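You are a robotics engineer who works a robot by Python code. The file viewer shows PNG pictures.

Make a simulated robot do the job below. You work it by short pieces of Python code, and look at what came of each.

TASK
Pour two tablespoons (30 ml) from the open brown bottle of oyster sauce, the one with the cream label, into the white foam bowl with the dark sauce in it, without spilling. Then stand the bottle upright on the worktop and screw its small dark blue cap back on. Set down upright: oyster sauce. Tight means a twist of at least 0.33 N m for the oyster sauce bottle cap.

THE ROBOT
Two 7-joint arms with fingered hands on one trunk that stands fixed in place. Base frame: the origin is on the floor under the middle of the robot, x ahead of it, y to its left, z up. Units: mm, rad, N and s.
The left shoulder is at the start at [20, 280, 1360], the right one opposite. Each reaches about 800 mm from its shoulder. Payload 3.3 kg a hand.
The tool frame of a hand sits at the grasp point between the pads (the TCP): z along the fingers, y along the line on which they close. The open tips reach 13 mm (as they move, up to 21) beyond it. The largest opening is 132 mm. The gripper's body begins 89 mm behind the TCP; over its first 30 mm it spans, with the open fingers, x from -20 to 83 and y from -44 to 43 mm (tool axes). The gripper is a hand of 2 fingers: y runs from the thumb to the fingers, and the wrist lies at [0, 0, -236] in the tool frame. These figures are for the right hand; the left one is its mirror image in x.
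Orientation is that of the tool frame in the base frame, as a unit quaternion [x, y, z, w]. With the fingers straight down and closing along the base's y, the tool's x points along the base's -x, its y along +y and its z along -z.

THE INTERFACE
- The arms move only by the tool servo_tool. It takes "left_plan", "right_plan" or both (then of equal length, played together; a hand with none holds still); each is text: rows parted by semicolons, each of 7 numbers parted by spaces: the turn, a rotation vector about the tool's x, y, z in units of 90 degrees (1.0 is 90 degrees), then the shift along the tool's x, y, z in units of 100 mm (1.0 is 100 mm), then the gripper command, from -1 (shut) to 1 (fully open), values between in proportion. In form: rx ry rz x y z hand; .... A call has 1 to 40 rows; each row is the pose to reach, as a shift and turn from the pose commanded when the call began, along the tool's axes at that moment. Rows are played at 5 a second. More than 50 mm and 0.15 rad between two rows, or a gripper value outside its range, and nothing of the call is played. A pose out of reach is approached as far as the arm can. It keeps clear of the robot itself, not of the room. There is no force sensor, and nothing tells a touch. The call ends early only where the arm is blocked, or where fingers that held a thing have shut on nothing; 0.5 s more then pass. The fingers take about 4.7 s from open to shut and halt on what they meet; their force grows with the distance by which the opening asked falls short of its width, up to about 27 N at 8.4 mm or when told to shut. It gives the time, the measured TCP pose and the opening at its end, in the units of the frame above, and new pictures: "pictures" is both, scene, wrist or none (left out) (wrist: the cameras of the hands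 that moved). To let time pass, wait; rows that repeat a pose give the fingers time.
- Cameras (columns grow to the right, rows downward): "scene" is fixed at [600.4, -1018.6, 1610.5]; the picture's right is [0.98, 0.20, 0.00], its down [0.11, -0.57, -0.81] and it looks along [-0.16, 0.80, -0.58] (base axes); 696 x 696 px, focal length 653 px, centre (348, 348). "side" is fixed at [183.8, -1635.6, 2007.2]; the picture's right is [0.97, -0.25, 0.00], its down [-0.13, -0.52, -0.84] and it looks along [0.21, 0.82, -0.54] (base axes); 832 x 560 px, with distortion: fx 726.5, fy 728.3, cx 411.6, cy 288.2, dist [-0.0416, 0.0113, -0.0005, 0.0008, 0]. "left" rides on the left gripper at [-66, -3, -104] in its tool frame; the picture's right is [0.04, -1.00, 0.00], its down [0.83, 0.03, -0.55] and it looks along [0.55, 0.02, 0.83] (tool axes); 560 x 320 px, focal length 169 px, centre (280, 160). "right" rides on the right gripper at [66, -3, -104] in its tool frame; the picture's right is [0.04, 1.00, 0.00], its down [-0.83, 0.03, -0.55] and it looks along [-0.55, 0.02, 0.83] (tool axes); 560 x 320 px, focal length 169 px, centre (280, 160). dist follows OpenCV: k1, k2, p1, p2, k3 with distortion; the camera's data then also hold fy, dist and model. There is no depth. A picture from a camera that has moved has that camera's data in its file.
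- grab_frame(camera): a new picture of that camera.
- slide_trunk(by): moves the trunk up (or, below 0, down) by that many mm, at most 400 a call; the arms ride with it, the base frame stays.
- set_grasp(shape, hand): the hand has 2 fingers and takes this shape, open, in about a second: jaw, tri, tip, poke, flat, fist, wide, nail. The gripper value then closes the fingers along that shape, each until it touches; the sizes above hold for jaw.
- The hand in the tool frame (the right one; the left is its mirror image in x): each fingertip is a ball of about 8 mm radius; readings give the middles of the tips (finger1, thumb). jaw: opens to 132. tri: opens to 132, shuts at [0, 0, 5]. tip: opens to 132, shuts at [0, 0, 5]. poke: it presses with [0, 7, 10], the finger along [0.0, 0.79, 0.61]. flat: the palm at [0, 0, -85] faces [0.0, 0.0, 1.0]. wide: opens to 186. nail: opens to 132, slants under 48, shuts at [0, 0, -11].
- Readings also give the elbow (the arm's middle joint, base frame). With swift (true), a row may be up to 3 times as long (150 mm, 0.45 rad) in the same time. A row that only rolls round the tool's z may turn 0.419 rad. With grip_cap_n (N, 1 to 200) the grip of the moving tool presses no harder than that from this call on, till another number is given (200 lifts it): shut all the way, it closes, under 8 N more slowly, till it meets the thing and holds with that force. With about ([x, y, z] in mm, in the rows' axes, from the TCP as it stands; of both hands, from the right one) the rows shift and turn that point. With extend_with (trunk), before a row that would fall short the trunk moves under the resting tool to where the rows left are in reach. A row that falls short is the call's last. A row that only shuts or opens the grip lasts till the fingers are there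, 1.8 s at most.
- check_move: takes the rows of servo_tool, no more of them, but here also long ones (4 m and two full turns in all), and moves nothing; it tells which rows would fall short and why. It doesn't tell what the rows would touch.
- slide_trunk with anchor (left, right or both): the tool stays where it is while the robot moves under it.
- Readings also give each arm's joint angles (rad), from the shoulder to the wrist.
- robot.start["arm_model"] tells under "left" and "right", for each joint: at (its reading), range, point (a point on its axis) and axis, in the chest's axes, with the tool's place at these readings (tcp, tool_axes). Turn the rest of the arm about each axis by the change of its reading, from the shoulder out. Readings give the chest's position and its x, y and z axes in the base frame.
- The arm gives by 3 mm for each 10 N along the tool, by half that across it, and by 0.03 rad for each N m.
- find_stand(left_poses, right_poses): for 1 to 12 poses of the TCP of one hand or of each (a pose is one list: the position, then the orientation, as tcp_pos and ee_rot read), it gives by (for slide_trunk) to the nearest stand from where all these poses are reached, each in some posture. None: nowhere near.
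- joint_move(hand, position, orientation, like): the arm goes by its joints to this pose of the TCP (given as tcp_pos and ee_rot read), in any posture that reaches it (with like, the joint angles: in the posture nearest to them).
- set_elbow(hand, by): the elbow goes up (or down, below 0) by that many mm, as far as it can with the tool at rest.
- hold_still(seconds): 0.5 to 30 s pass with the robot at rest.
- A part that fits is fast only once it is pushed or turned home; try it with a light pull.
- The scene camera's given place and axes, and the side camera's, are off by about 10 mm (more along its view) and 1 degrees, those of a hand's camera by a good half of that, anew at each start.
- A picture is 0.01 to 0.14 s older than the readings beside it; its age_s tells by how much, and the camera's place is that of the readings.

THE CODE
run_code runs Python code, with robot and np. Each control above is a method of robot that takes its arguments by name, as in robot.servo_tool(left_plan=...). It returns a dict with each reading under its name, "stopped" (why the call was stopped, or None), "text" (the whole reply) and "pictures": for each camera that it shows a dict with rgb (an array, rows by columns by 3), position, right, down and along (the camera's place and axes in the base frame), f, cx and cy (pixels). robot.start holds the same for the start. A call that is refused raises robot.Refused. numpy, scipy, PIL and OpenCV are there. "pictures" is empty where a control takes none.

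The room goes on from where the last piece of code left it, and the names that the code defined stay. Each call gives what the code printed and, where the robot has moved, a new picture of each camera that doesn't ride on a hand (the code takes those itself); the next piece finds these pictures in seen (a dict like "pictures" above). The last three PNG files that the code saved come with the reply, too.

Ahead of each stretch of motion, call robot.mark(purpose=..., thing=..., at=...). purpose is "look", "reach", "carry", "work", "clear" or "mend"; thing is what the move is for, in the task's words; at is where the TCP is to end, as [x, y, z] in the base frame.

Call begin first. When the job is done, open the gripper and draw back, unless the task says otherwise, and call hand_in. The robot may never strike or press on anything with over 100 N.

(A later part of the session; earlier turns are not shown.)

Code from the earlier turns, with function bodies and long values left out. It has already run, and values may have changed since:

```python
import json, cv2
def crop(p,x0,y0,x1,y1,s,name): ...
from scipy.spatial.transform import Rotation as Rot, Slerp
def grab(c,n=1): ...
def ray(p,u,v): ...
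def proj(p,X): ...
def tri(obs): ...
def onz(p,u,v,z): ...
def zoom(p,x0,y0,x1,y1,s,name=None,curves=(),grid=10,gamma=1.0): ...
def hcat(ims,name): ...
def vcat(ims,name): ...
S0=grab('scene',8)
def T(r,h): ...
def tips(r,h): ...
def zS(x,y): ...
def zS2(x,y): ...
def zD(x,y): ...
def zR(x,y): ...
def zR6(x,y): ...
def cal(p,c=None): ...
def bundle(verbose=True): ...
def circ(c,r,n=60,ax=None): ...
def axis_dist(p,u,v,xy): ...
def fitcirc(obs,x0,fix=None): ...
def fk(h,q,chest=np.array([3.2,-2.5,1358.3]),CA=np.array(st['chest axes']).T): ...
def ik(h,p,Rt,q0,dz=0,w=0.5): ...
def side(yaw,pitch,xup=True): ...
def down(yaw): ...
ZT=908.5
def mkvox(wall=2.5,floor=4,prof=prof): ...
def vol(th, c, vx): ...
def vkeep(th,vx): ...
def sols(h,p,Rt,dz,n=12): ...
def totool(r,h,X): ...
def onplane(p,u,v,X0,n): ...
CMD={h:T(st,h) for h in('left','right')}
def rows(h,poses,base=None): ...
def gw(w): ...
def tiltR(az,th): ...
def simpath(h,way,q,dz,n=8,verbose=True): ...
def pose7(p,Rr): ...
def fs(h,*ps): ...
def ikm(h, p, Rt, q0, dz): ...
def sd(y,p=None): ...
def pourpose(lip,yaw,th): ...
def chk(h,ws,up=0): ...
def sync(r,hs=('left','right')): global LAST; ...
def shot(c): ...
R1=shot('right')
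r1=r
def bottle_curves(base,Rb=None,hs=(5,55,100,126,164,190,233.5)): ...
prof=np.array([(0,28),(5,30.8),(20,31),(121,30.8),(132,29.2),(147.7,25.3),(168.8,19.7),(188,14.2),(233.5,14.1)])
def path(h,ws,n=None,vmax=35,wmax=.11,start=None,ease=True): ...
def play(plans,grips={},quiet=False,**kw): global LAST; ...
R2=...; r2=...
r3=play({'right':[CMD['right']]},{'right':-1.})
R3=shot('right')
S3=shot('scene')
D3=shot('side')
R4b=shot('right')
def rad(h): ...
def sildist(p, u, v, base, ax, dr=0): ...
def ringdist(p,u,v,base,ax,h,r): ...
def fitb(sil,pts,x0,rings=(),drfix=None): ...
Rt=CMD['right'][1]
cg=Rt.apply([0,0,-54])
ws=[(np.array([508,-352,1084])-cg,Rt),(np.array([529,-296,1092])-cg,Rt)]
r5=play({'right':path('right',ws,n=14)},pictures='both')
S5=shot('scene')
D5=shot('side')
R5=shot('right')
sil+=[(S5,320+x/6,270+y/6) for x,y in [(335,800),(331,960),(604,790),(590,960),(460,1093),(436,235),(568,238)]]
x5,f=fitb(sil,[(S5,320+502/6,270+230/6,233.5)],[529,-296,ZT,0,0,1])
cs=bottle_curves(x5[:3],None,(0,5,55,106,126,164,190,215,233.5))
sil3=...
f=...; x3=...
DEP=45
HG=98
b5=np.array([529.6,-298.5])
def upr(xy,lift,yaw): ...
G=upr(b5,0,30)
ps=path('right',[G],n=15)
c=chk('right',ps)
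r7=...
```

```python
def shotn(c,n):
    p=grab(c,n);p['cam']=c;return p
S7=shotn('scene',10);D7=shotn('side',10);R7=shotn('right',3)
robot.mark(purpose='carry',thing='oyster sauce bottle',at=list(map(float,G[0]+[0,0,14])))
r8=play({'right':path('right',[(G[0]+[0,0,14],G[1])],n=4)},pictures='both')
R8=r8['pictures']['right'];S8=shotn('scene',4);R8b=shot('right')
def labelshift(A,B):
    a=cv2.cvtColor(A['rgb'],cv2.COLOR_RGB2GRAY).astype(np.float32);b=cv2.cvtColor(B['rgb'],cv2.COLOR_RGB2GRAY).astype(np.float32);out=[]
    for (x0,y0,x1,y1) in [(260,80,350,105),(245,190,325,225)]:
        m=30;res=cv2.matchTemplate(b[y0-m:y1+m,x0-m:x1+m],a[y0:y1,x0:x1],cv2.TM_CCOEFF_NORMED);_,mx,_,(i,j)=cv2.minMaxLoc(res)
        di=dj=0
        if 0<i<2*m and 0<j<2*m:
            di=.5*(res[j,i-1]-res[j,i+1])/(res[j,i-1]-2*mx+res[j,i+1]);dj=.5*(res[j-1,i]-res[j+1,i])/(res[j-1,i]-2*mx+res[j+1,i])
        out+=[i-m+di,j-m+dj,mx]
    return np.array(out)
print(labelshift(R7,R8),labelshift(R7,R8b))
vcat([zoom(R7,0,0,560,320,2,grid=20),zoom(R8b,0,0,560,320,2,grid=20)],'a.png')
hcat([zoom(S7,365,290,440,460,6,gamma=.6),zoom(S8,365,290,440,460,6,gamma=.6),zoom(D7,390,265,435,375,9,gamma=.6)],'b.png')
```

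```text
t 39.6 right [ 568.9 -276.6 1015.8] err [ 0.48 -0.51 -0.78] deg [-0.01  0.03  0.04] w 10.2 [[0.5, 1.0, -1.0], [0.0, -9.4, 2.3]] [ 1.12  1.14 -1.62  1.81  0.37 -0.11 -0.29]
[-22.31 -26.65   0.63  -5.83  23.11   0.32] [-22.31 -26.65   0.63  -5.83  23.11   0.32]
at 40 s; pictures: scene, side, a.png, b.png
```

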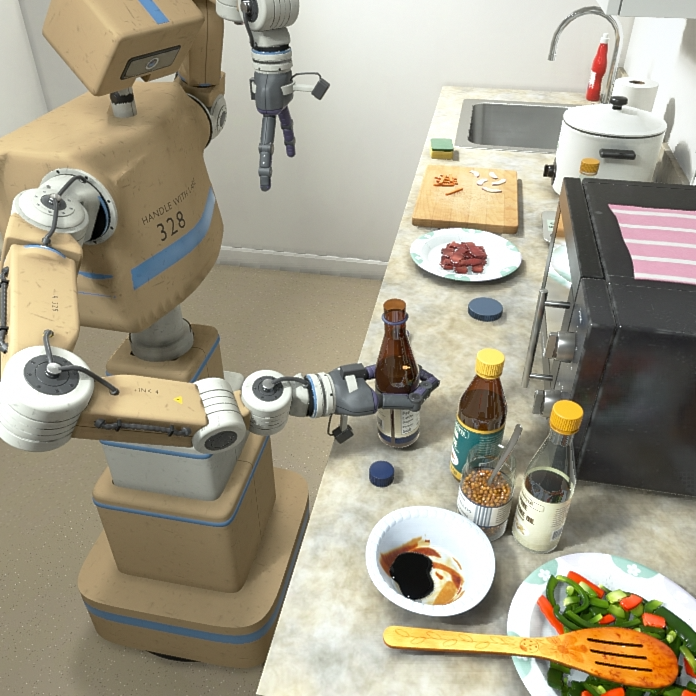

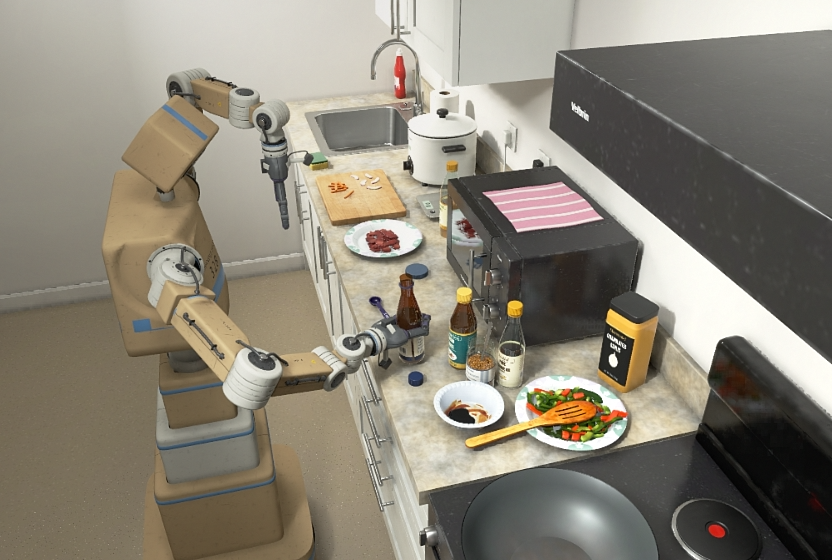

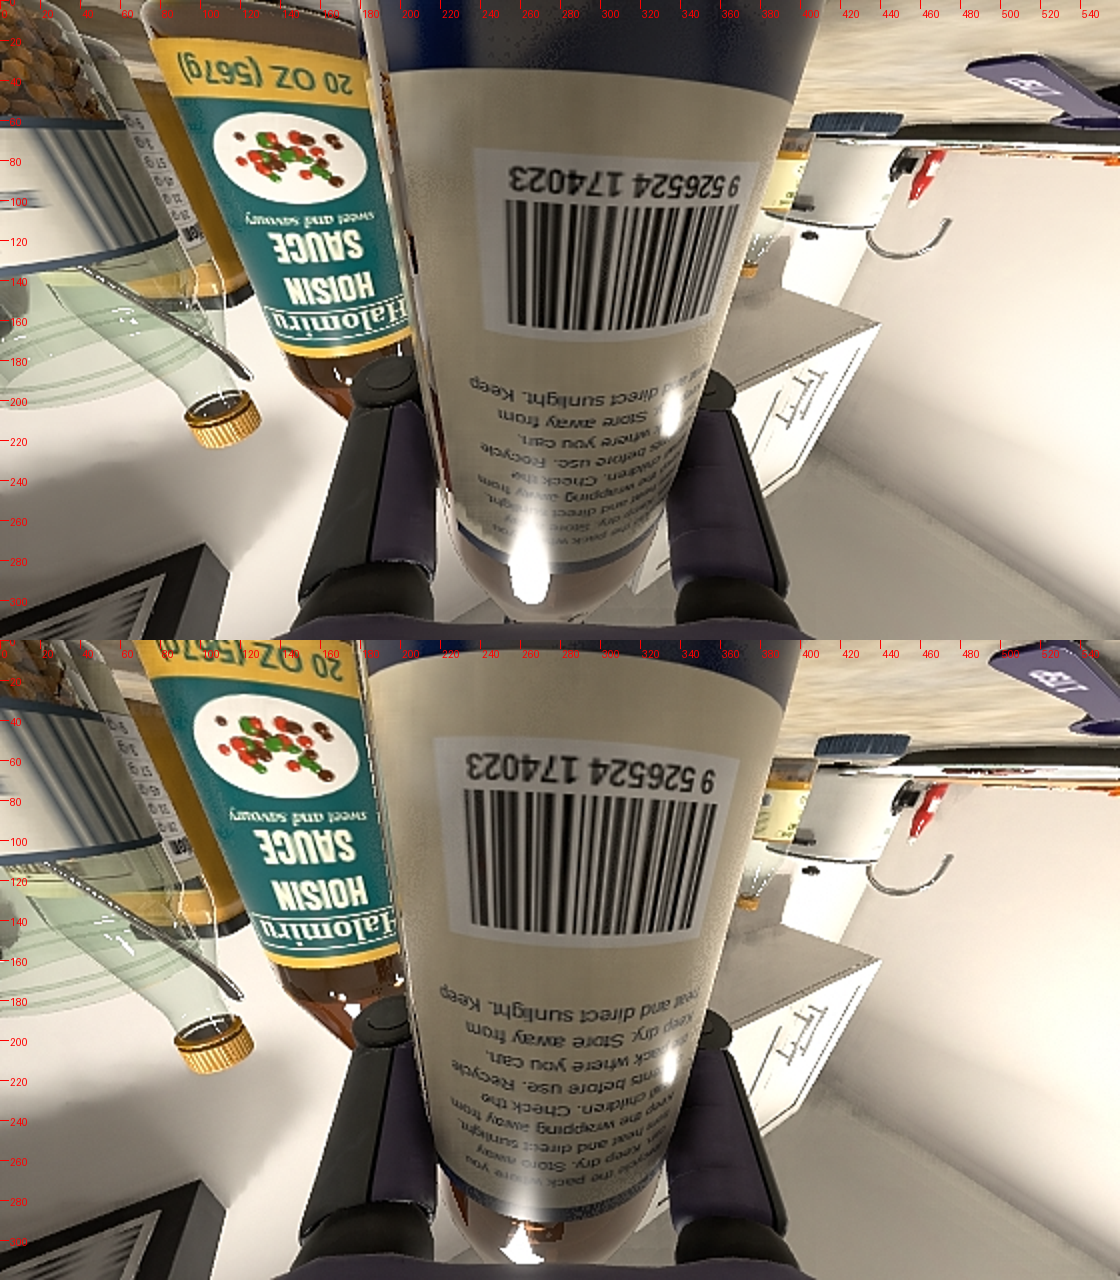

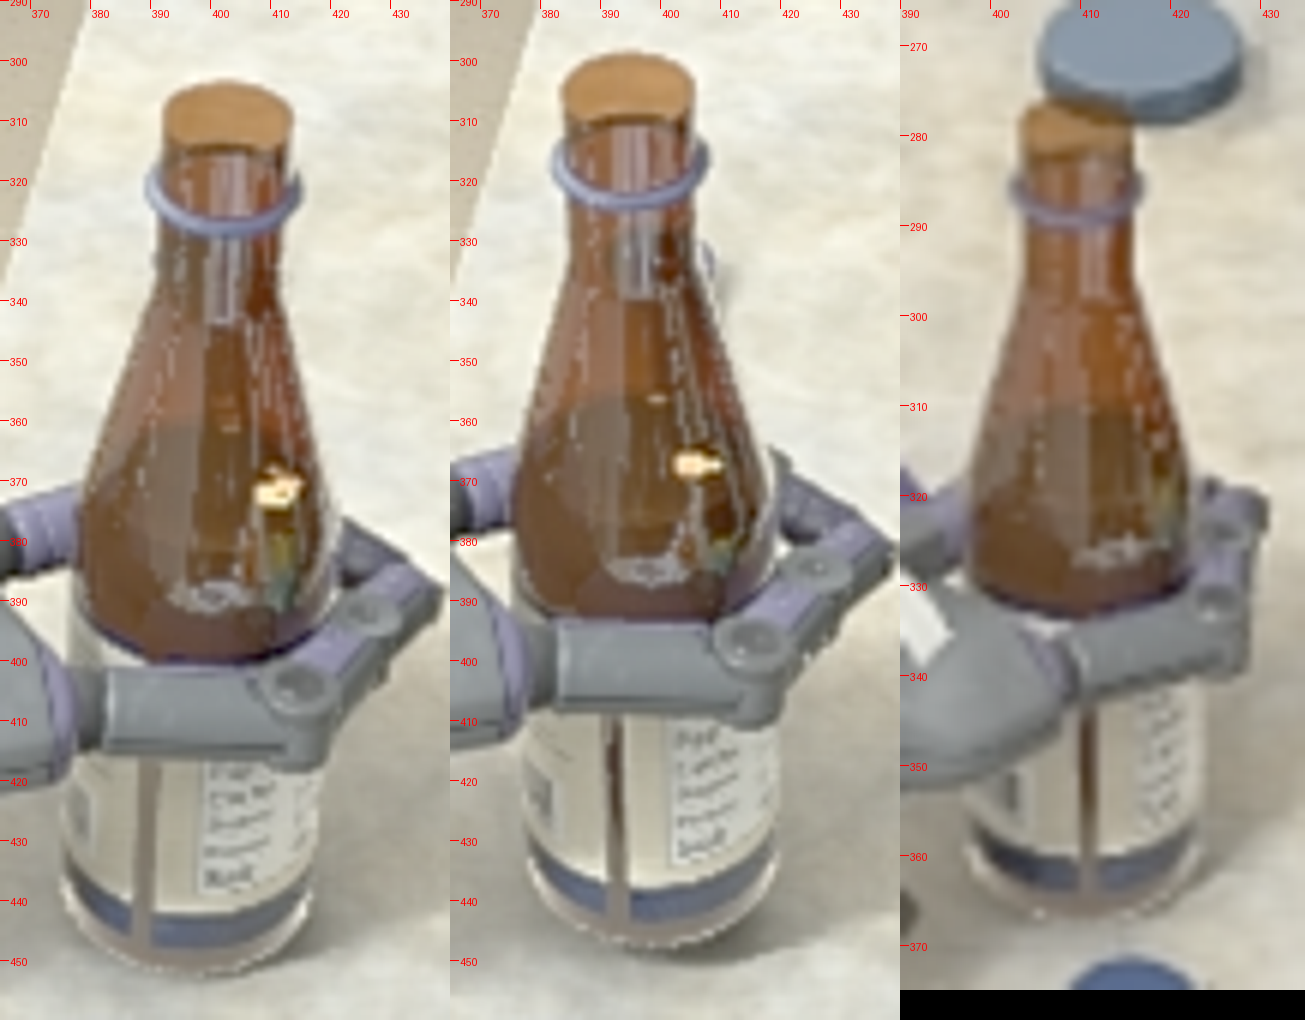

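```python
r9=robot.hold_still(seconds=1.5);R9=shot('right');S9=shot('scene');D9=shot('side')
print(r9['right_width'],r9['right_fingertips'],labelshift(R8,R9))
zoom(R9,160,0,420,320,5,'a.png',grid=20,gamma=.7)
hcat([zoom(S9,360,290,445,460,7),zoom(D9,390,265,435,375,11)],'b.png')
zoom(R7,160,0,420,320,5,'c.png',grid=20,gamma=.7)
```

```text
10.2 [[0.5, 1.0, -1.0], [0.0, -9.4, 2.3]] [ 0.    0.05  1.    0.   -0.01  1.  ]
at 41 s; pictures: scene, side, a.png, b.png, c.png
```

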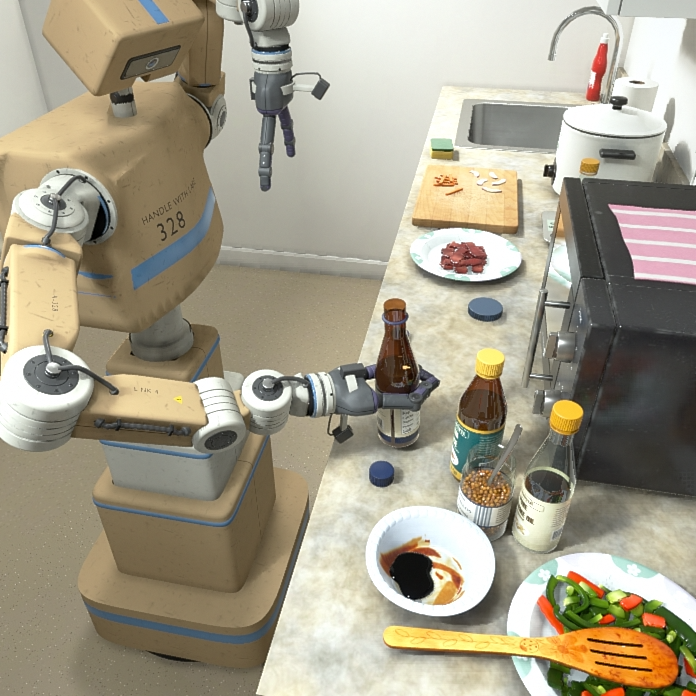

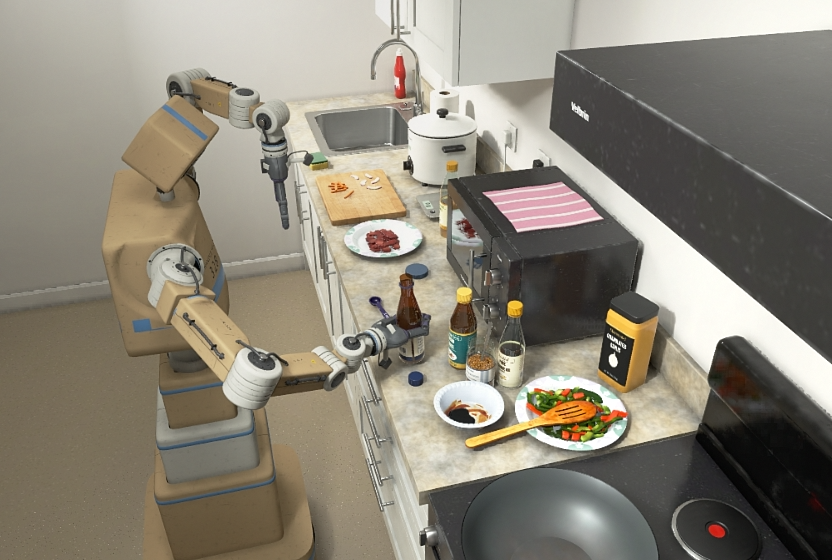

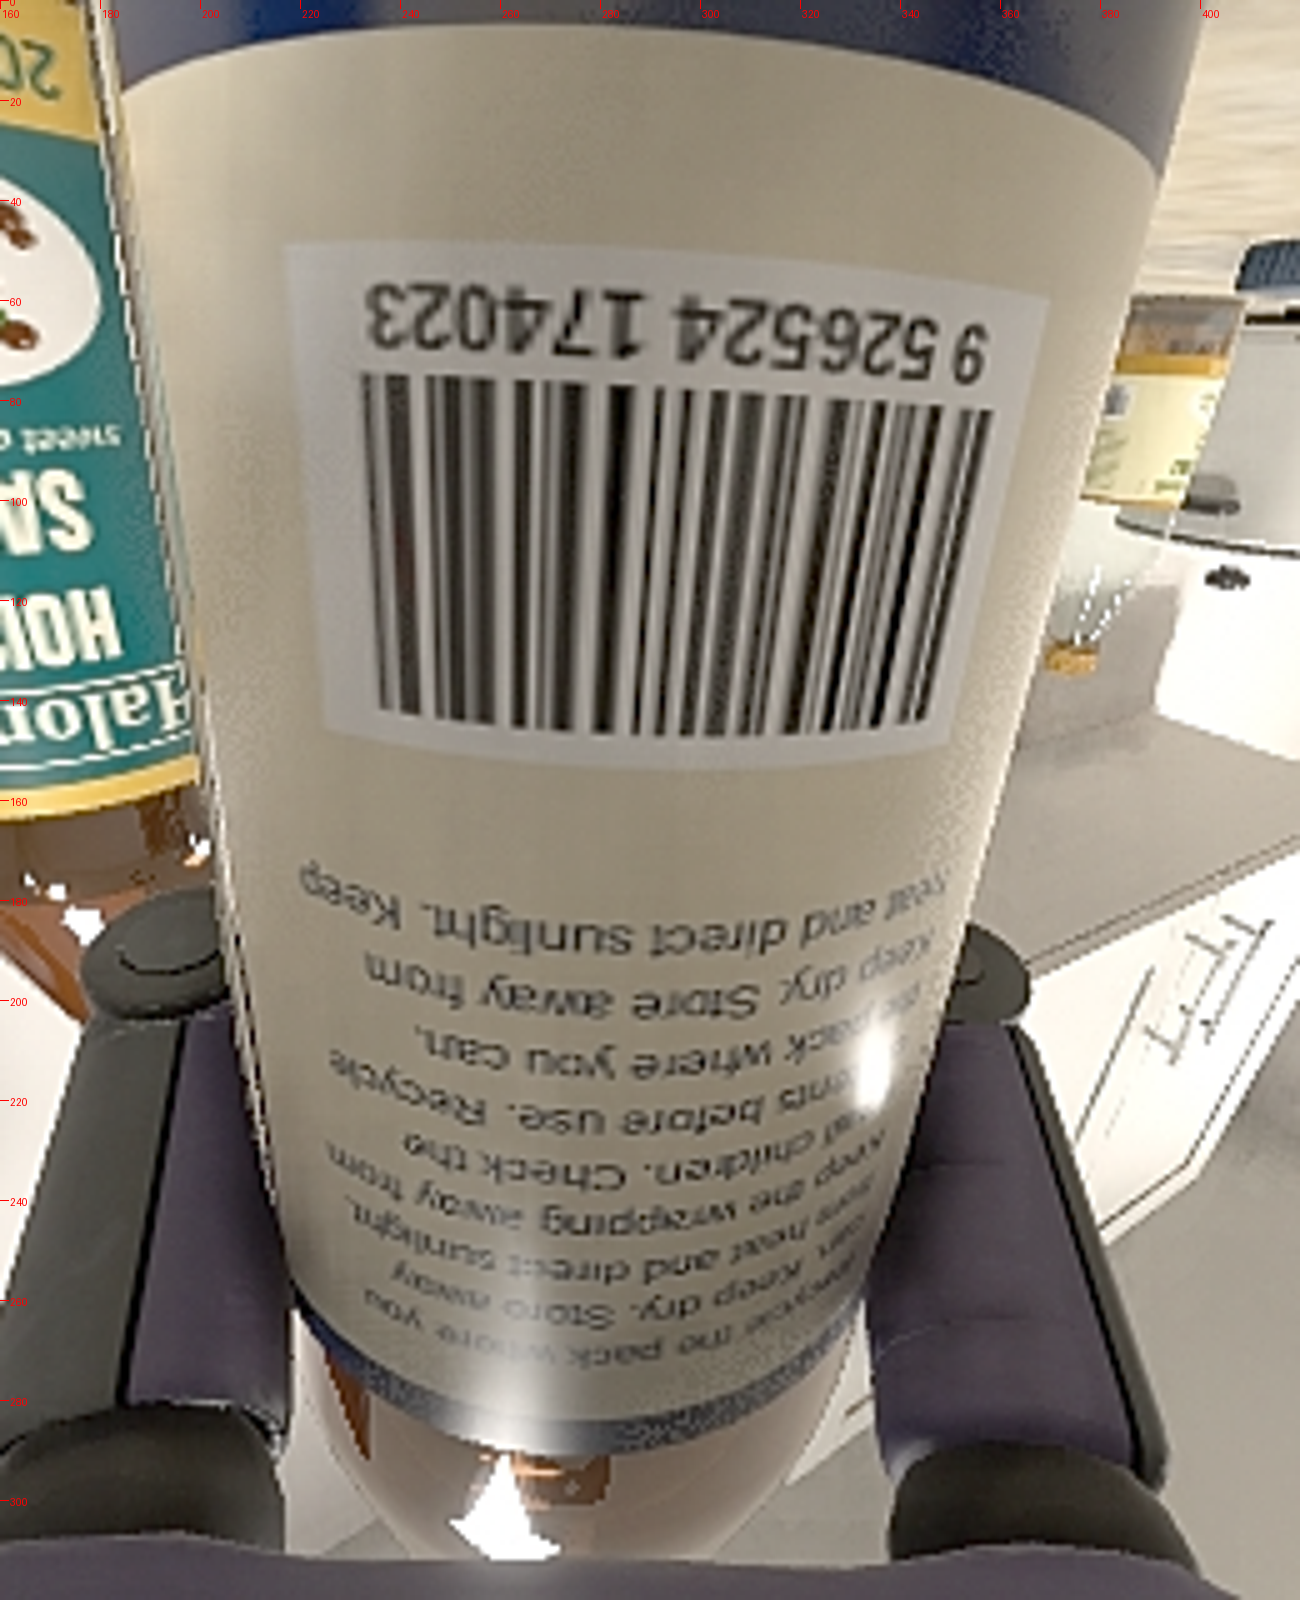

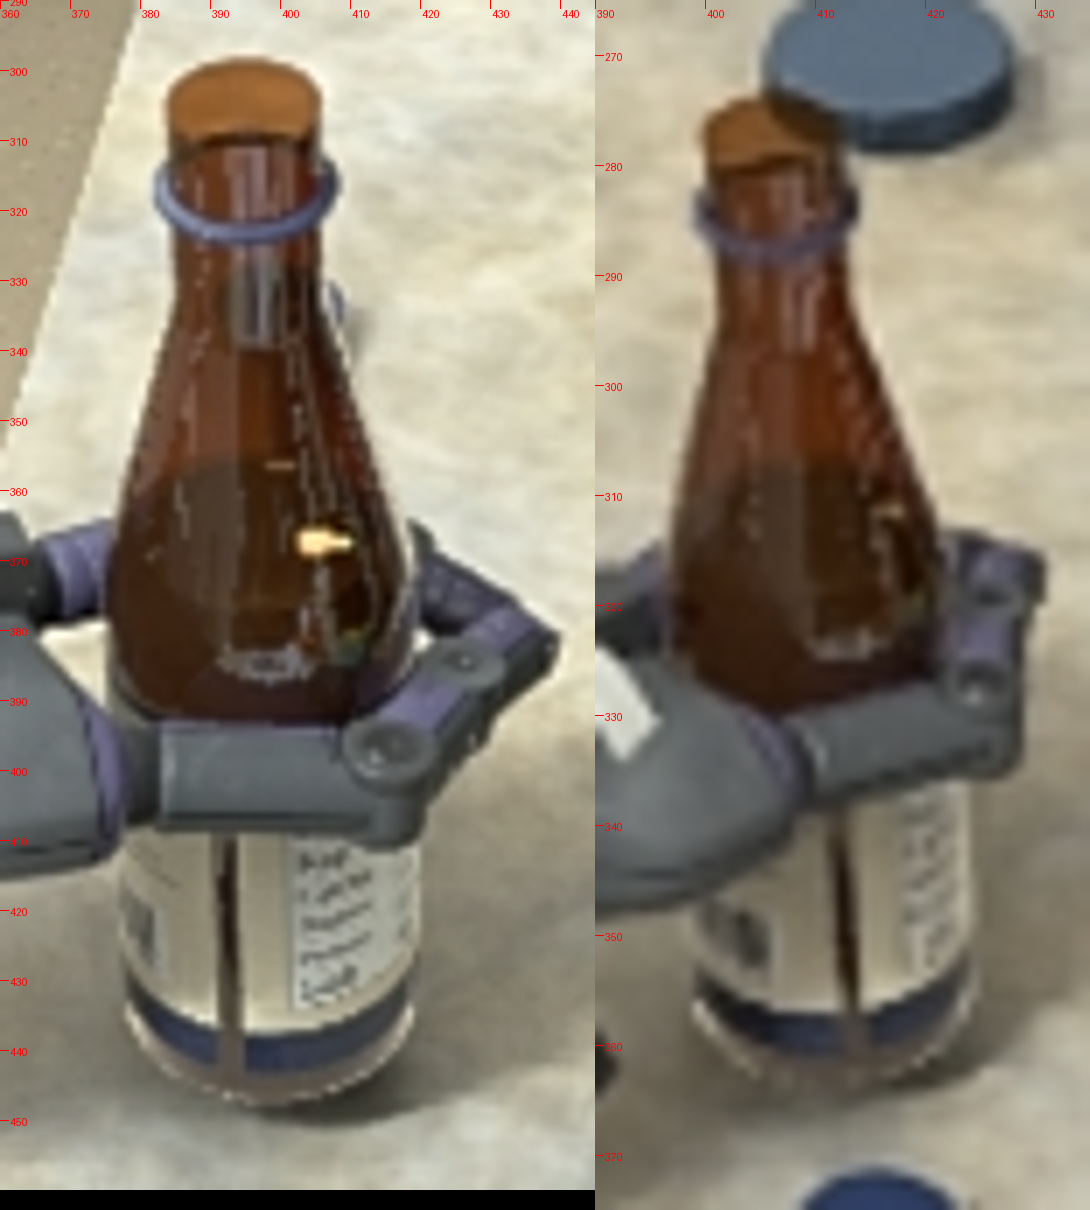

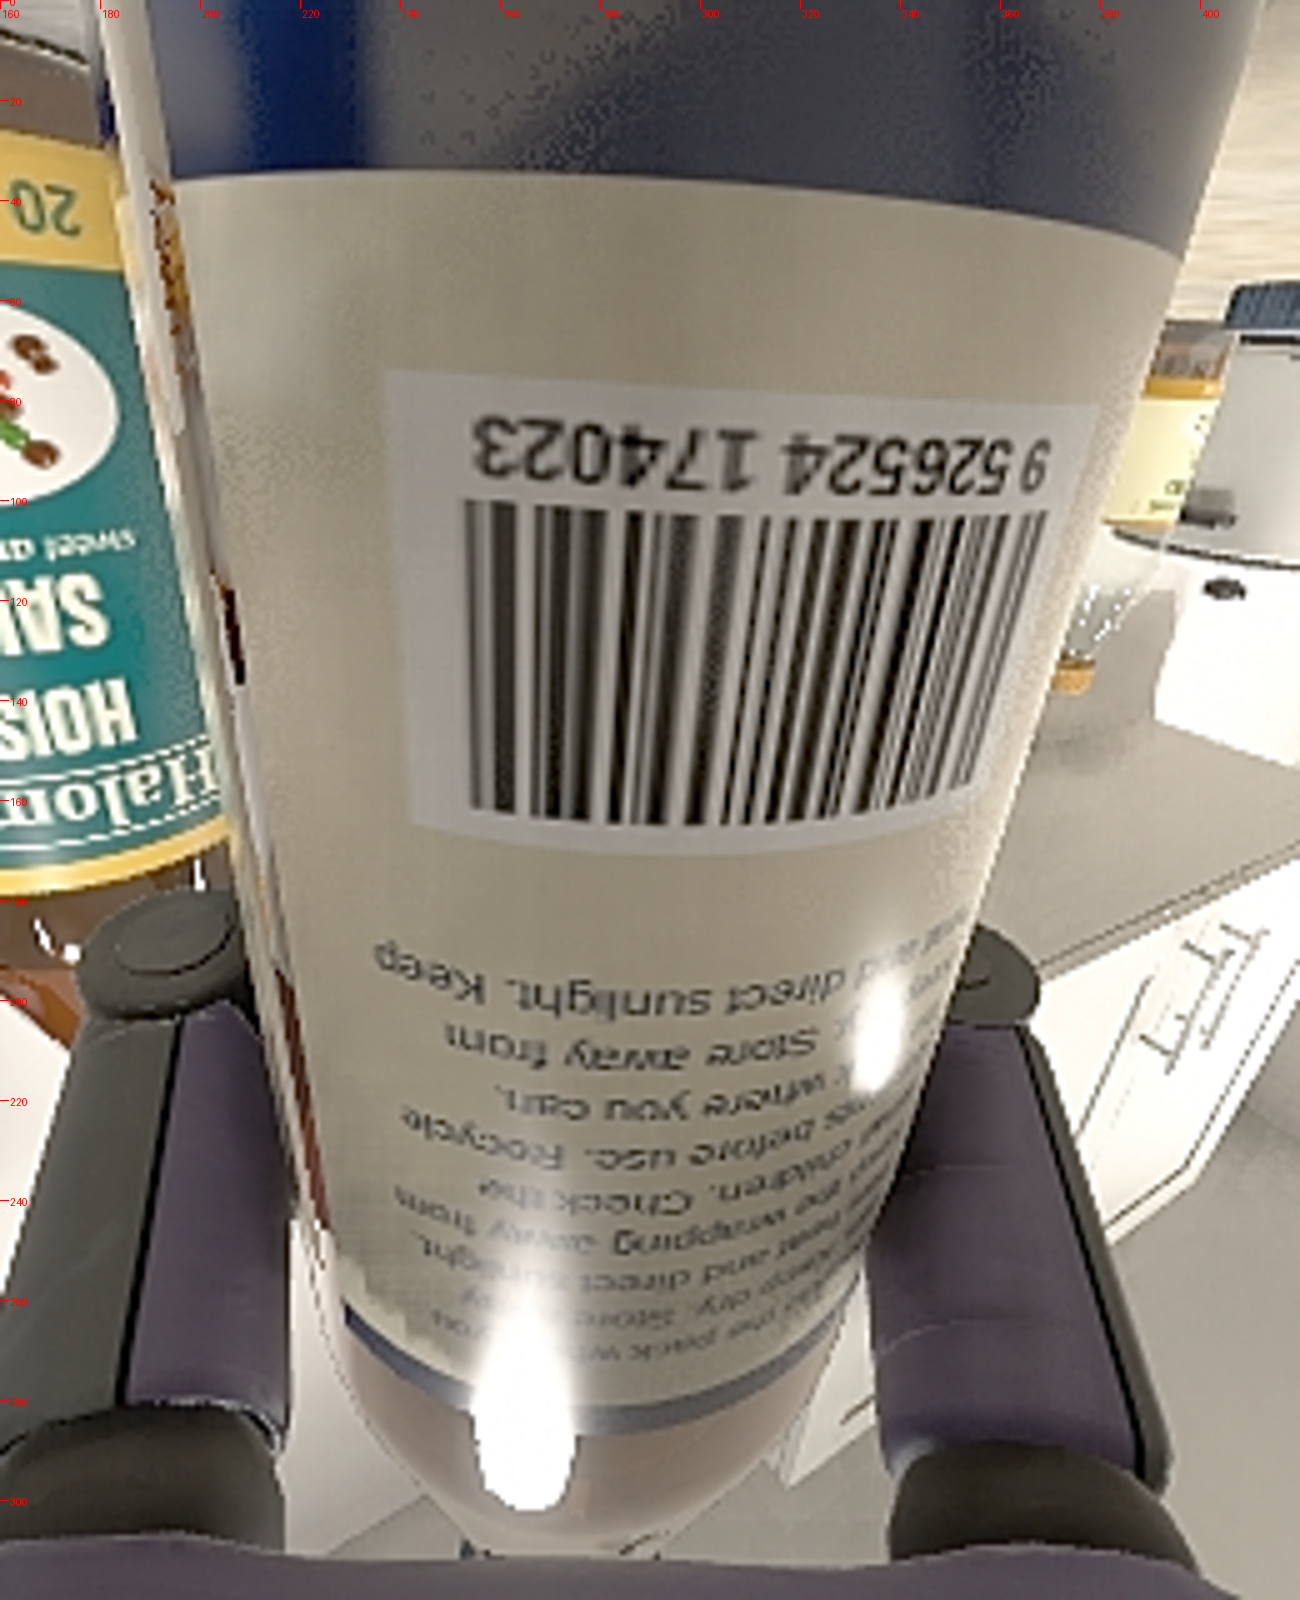

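```python
def z5(p,l): return [(p,160+x/5,y/5) for x,y in l]
sil9=z5(R9,[(80,0),(135,350),(190,700),(236,1020),(292,1290),(1205,10),(1128,300),(1025,700),(945,1010),(866,1270)])
sil9+=[(S9,360+x/7,290+y/7) for x,y in [(120,900),(123,1000),(421,900),(416,1000),(270,1107),(165,105),(322,100)]]+[(D9,390+(x-595)/11,265+y/11) for x,y in [(692,970),(972,900),(840,1093)]]
rings9=[(*q,105.5,31) for q in z5(R9,[(560,1455),(400,1415),(750,1415),(310,1335),(845,1335)])]
x9,f=fitb(sil9,[(S9,360+243/7,290+101/7,233.5),(D9,390+175/11,265+132/11,233.5)],[532,-296,ZT+8,-.06,-.03,1],rings9);print(x9,x9[3:].tolist(),f)
sil7=z5(R7,[(100,100),(165,490),(230,850),(287,1170),(1255,10),(1147,390),(1030,770),(945,1020),(870,1240)])
sil7+=[(S7,365+x/6,290+y/6) for x,y in [(62,850),(320,820),(190,977),(162,122),(294,122)]]
rings7=[(*q,105.5,31) for q in z5(R7,[(600,1432),(420,1392),(750,1392),(345,1328),(840,1320)])]
x7,f=fitb(sil7,[(S7,365+228/6,290+119/6,233.5)],[528,-299,ZT,0,0,1],rings7);print(x7,x7[3:].tolist(),f)
for x,rr in((x7,r7),(x9,r9)):
    a=x[3:6]/np.linalg.norm(x[3:6]);print(totool(rr,'right',x[:3]),totool(rr,'right',x[:3]+100*a),T(rr,'right')[1].inv().apply(a)*57.3)
```

```text
[ 532.67 -299.37  920.61   -0.06   -0.04    1.     -0.02] [-0.06073664470691817, -0.035479884204899365, 0.9975230307276461, -0.019760172844735184] [-0.33 -0.23 -0.08  0.71 -1.22 -0.14 -0.21  0.14  0.51 -0.95  0.27  0.76  0.96  0.34 -0.25  0.47  0.11  1.09 -0.17  0.64  0.22  0.31  0.18  0.09  0.49  0.55
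  0.35  0.63  0.17 -0.   -0.1 ]
[ 530.62 -298.8   908.46   -0.01   -0.01    1.     -0.01] [-0.006316745540809765, -0.012447808169650739, 0.9999026315762398, -0.0055641981926935575] [-0.17  0.32  0.33  0.48 -0.59  0.31  0.85  0.28 -0.47  1.46 -0.47 -1.28  0.49 -0.26  0.41  0.93  0.88  0.22  0.91  0.22  0.08  0.   -0.03]
[ 96.61  -0.24 -36.97] [ -2.92  -0.95 -46.59] [-57.03  -0.41  -5.51]
[ 98.71  -1.38 -33.95] [ -0.02  -1.37 -49.84] [-56.57   0.01  -9.11]
at 41 s; pictures: none, as the robot has not moved
```

```python
a9=x9[3:6]/np.linalg.norm(x9[3:6])
Bt=totool(r9,'right',x9[:3]);At=T(r9,'right')[1].inv().apply(a9)
def setgrasp():
    global RBT
    ey=np.array([0,1.,0]);ey-=At*(ey@At);ey/=np.linalg.norm(ey)
    RBT=Rot.from_matrix(np.c_[np.cross(ey,At),ey,At])   # bottle frame in tool: x forward, y to finger1, z axis
setgrasp()
def bpose(pt,X,yaw,th):
    Rb=tiltR(yaw-90,th)*Rot.from_euler('z',yaw,degrees=True);Rt=Rb*RBT.inv()
    return np.array(X,float)-Rb.apply(pt)-Rt.apply(Bt),Rt
def bottle_of(pose):
    p,Rt=pose;return p+Rt.apply(Bt),Rt*RBT
LIP=np.array([0,-13,233.5]);GC=np.array([0,0,100.]);YP=40
lipX=np.array([594,-519,1000.])
def pour(th): return bpose(LIP,lipX+[0,0,max(0,78-th)*2.2],YP,th)
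ws=[bpose(GC,[521,-325,1045],32,6),bpose(GC,[508,-385,1035],36,35),pour(72)]
ps=path('right',ws,n=24)
for q in ps[::2]+[ps[-1]]:
    b,Rb=bottle_of(q);c=circ(b,31,ax=Rb);print(c[np.argmin(c[:,2])],q[0]+q[1].apply([0,-54,-42]),q[0]+q[1].apply([83,-20,-100]),b+Rb.apply(LIP))
c=chk('right',ps+[pour(80),pour(95)])
if 'every row' in c['text']:
    robot.mark(purpose='carry',thing='oyster sauce bottle',at=list(map(float,ps[-1][0])))
    r10=play({'right':ps})
    R10=shot('right');S10=shot('scene');D10=shot('side');print(labelshift(R9,R10))
    b,Rb=bottle_of(T(r10,'right'));cs=bottle_curves(b,Rb,(0,105.5,233.5))
    hcat([zoom(cal(S10),310,410,510,625,5,None,cs,gamma=.7),zoom(cal(D10),370,335,510,440,5,None,cs,gamma=.7)],'a.png')
    zoom(R10,0,0,560,320,2,'b.png',grid=20)
```

```text
[ 507.43 -321.48  922.62] [ 558.69 -346.43 1023.02] [ 484.36 -349.36  946.37] [ 525.44 -321.77 1157.49]
[ 527.45 -341.51  939.09] [ 556.3  -359.25 1036.23] [ 476.97 -361.78  964.75] [ 531.81 -339.19 1173.32]
[ 525.86 -347.29  941.92] [ 552.94 -376.01 1035.12] [ 467.21 -376.72  971.4 ] [ 541.19 -365.44 1174.92]
[ 514.13 -354.27  939.96] [ 548.6  -390.77 1027.83] [ 458.35 -387.62  970.79] [ 547.24 -393.32 1168.5 ]
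[ 503.83 -357.61  937.51] [ 544.06 -402.96 1018.54] [ 450.36 -394.9   967.91] [ 551.62 -420.83 1157.89]
[ 492.66 -359.88  935.68] [ 540.35 -411.83 1008.49] [ 443.76 -398.91  964.77] [ 556.32 -445.48 1144.17]
[ 485.63 -358.26  935.  ] [ 538.12 -417.35  998.46] [ 438.85 -400.76  962.7 ] [ 562.97 -465.49 1128.3 ]
[ 478.54 -357.33  933.81] [ 535.89 -421.75  987.07] [ 434.19 -403.09  960.29] [ 570.36 -482.35 1109.27]
[ 471.47 -356.92  931.88] [ 533.4  -425.06  974.26] [ 429.76 -405.76  957.11] [ 577.75 -496.35 1087.16]
[ 464.77 -356.38  929.34] [ 530.67 -426.91  960.29] [ 425.77 -408.14  953.05] [ 584.63 -507.39 1062.3 ]
[ 458.74 -355.06  926.35] [ 527.73 -426.84  945.42] [ 422.36 -409.53  948.07] [ 590.51 -515.29 1035.02]
[ 455.44 -353.53  924.34] [ 525.8  -425.59  935.8 ] [ 420.56 -409.56  944.49] [ 593.48 -518.52 1016.91]
[ 454.83 -353.14  923.93] [ 525.41 -425.22  933.86] [ 420.23 -409.47  943.73] [ 594.  -519.  1013.2]
every row is in reach
right fingertips at the last pose, as now bent (base frame): [[542.0, -381.0, 1027.0], [544.0, -379.0, 1017.0]]
t 46.1 right [ 544.2 -381.8  983.8] err [ 1.83 -0.88  0.64] deg [-0.03 -0.13 -0.02] w 10.1 [[0.5, 1.0, -1.0], [0.0, -9.4, 2.3]] [ 0.89  1.13 -1.35  1.17  0.32  0.86  1.06]
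[-4.02  5.56  0.91 -1.98  1.43  0.6 ]
at 47 s; pictures: scene, side, a.png, b.png
```

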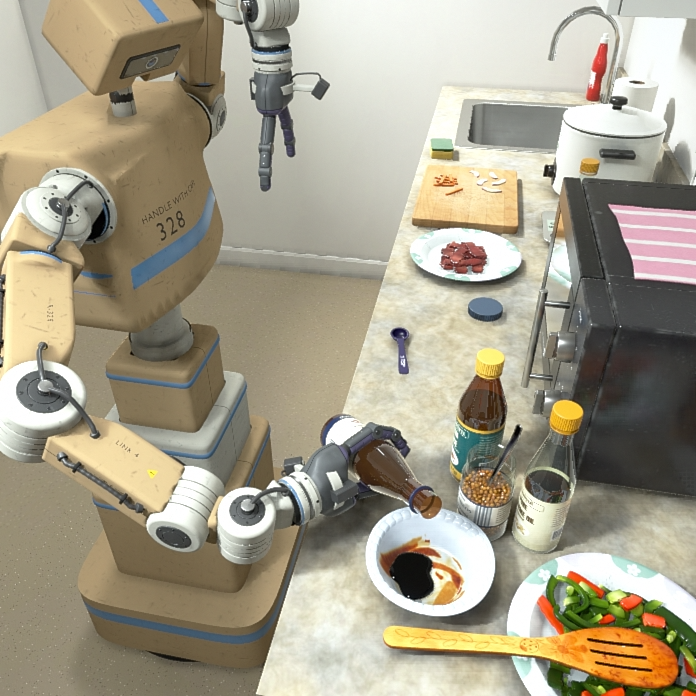

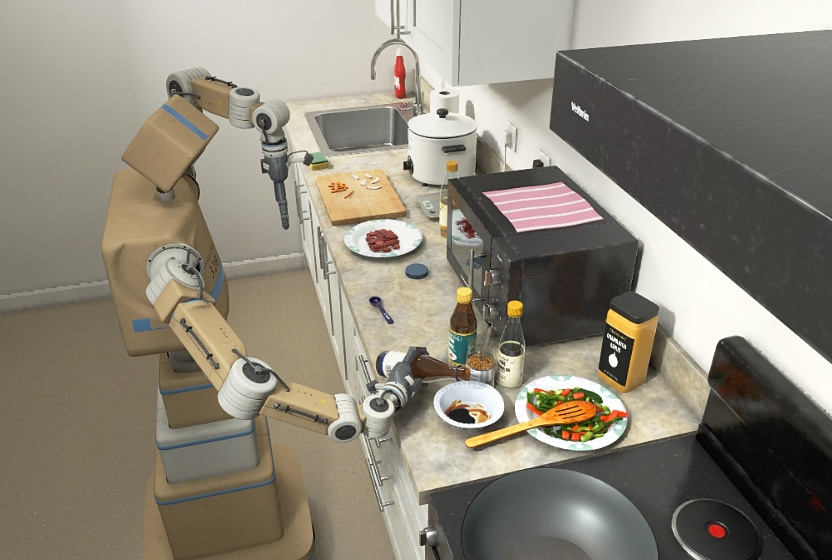

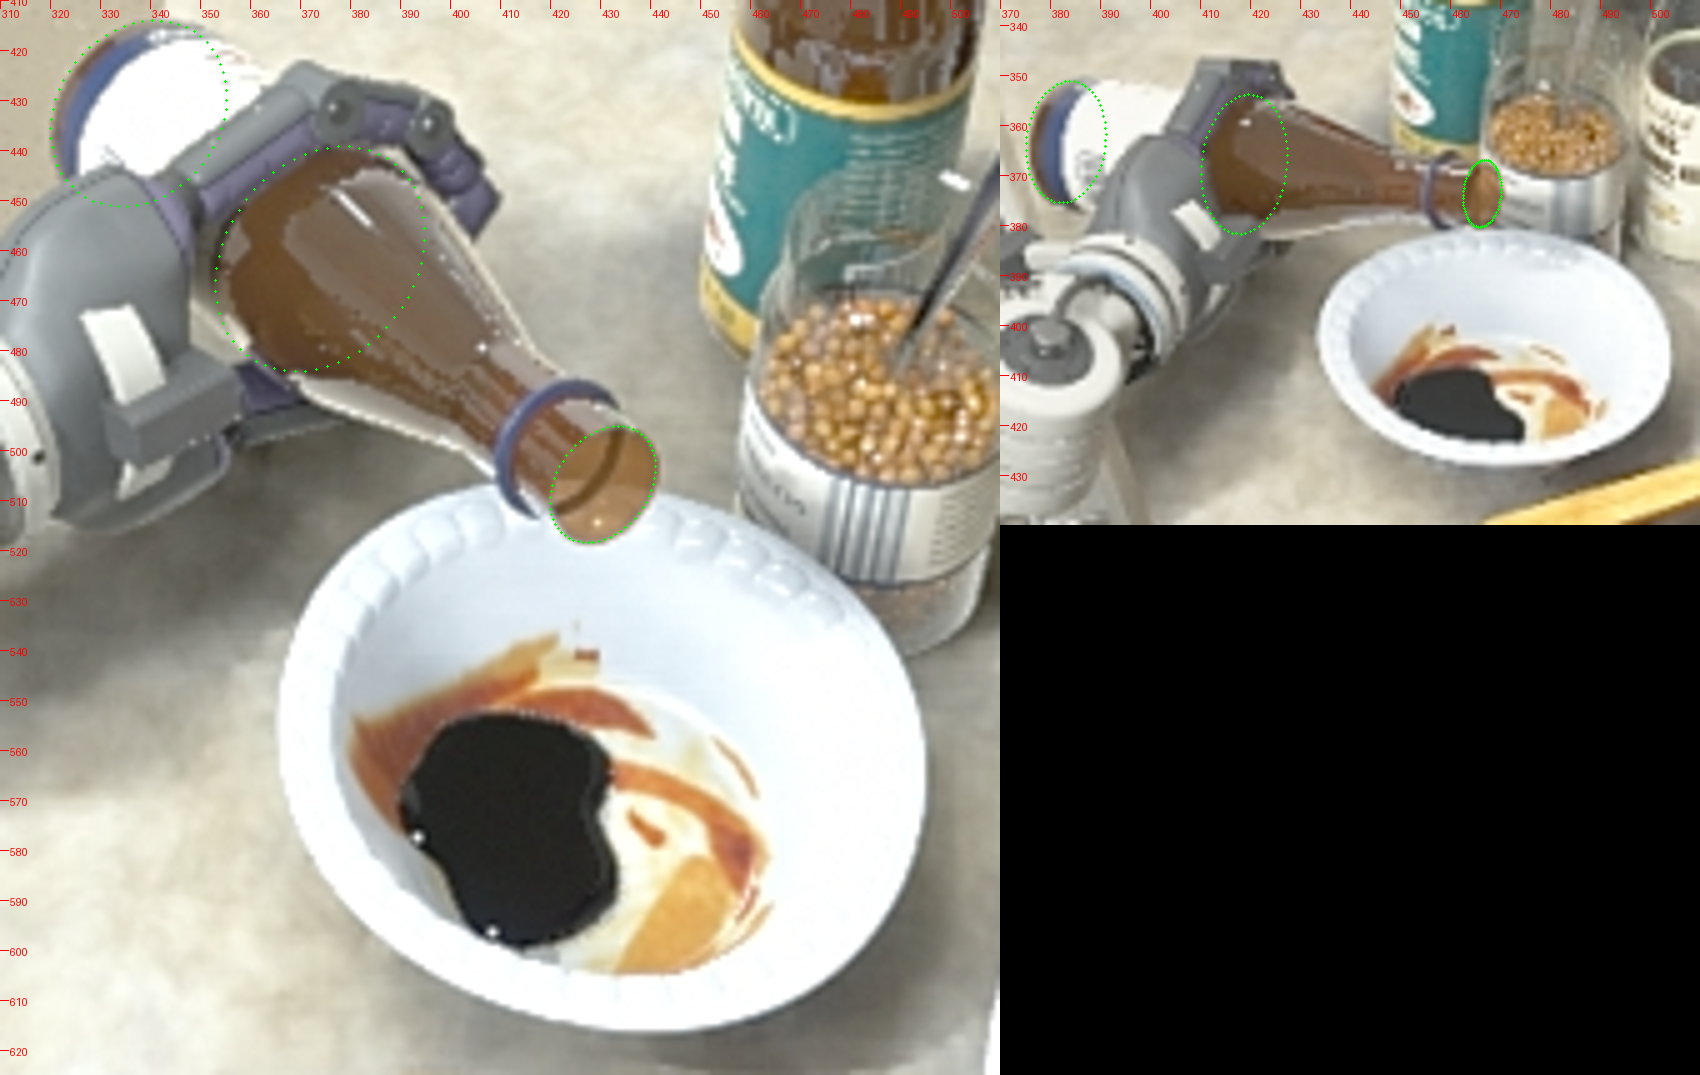

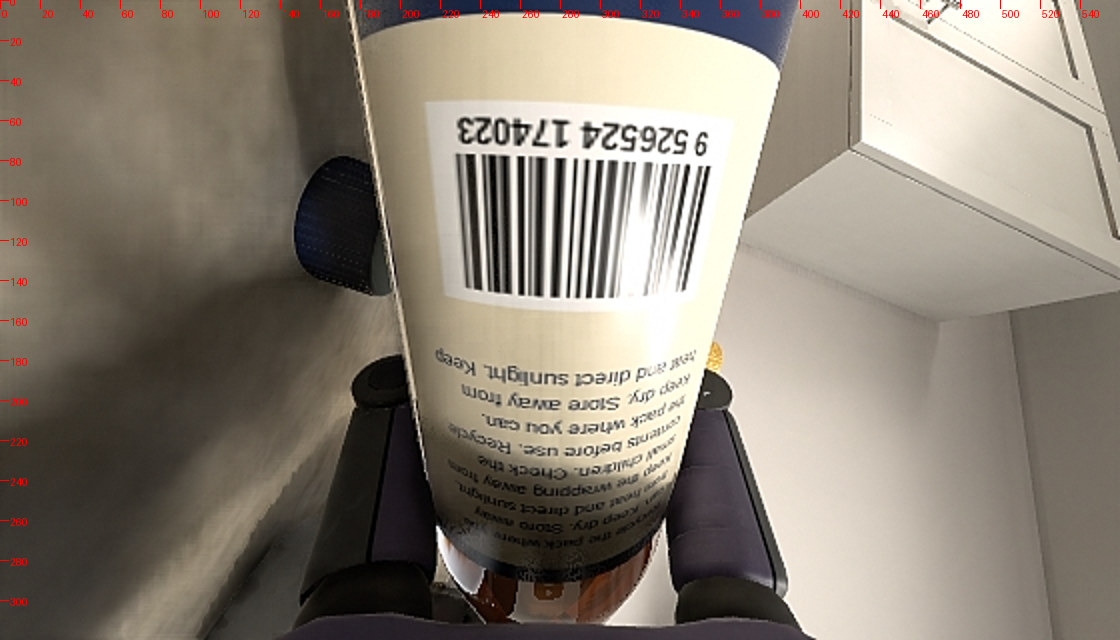

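```python
def enh(p,lo=25,hi=130,chn=0):
    q=dict(p);a=p['rgb'].astype(float)
    a=a[...,0] if chn==0 else a[...,0]-a[...,1]
    a=np.clip((a-lo)/(hi-lo)*255,0,255).astype(np.uint8);q['rgb']=np.dstack([a]*3);return q
def lev(x,h,wall=2.5):
    a=x[3:6]/np.linalg.norm(x[3:6]);return circ(x[:3]+a*h,rad(h)-wall,40)
x0b=np.array([670.2,-151.2,ZT,0,0,1])
hcat([zoom(cal(enh(S7,10,70,1)),372,345,428,405,10,None,[lev(x7,126)]),zoom(cal(enh(D7,10,70,1)),392,300,428,338,15,None,[lev(x7,126)]),zoom(cal(enh(S0,10,70,1)),478,300,528,355,10,None,[lev(x0b,126)])],'a.png')
hcat([zoom(cal(enh(S7)),372,345,428,405,10),zoom(cal(enh(D7)),392,300,428,338,15),zoom(cal(enh(S0)),478,300,528,355,10)],'b.png')
BC=np.array([598.4,-524.7])
cs=[circ([*BC,949.4],75.6),circ([*BC,949],64),circ([*BC,912],43)]
q=dict(S10);q['rgb']=np.clip((S10['rgb'].astype(float)-170)*3,0,255).astype(np.uint8)
q2=dict(D10);q2['rgb']=np.clip((D10['rgb'].astype(float)-170)*3,0,255).astype(np.uint8)
hcat([zoom(cal(q),360,500,500,625,6,None,cs),zoom(cal(q2),428,375,510,435,10,None,cs)],'c.png')
vx=mkvox(prof=prof);print('V0',vol(0,126,vx),vol(0,113,vx),vol(0,240,vx));print([(th,round(vkeep(th,vx))) for th in range(74,90)])
```

```text
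V0 308.65804398568287 276.25839854961714 411.65110517742323
[(74, 379), (75, 373), (76, 366), (77, 357), (78, 346), (79, 333), (80, 317), (81, 298), (82, 277), (83, 255), (84, 231), (85, 208), (86, 184), (87, 160), (88, 136), (89, 113)]
at 47 s; pictures: a.png, b.png, c.png
```

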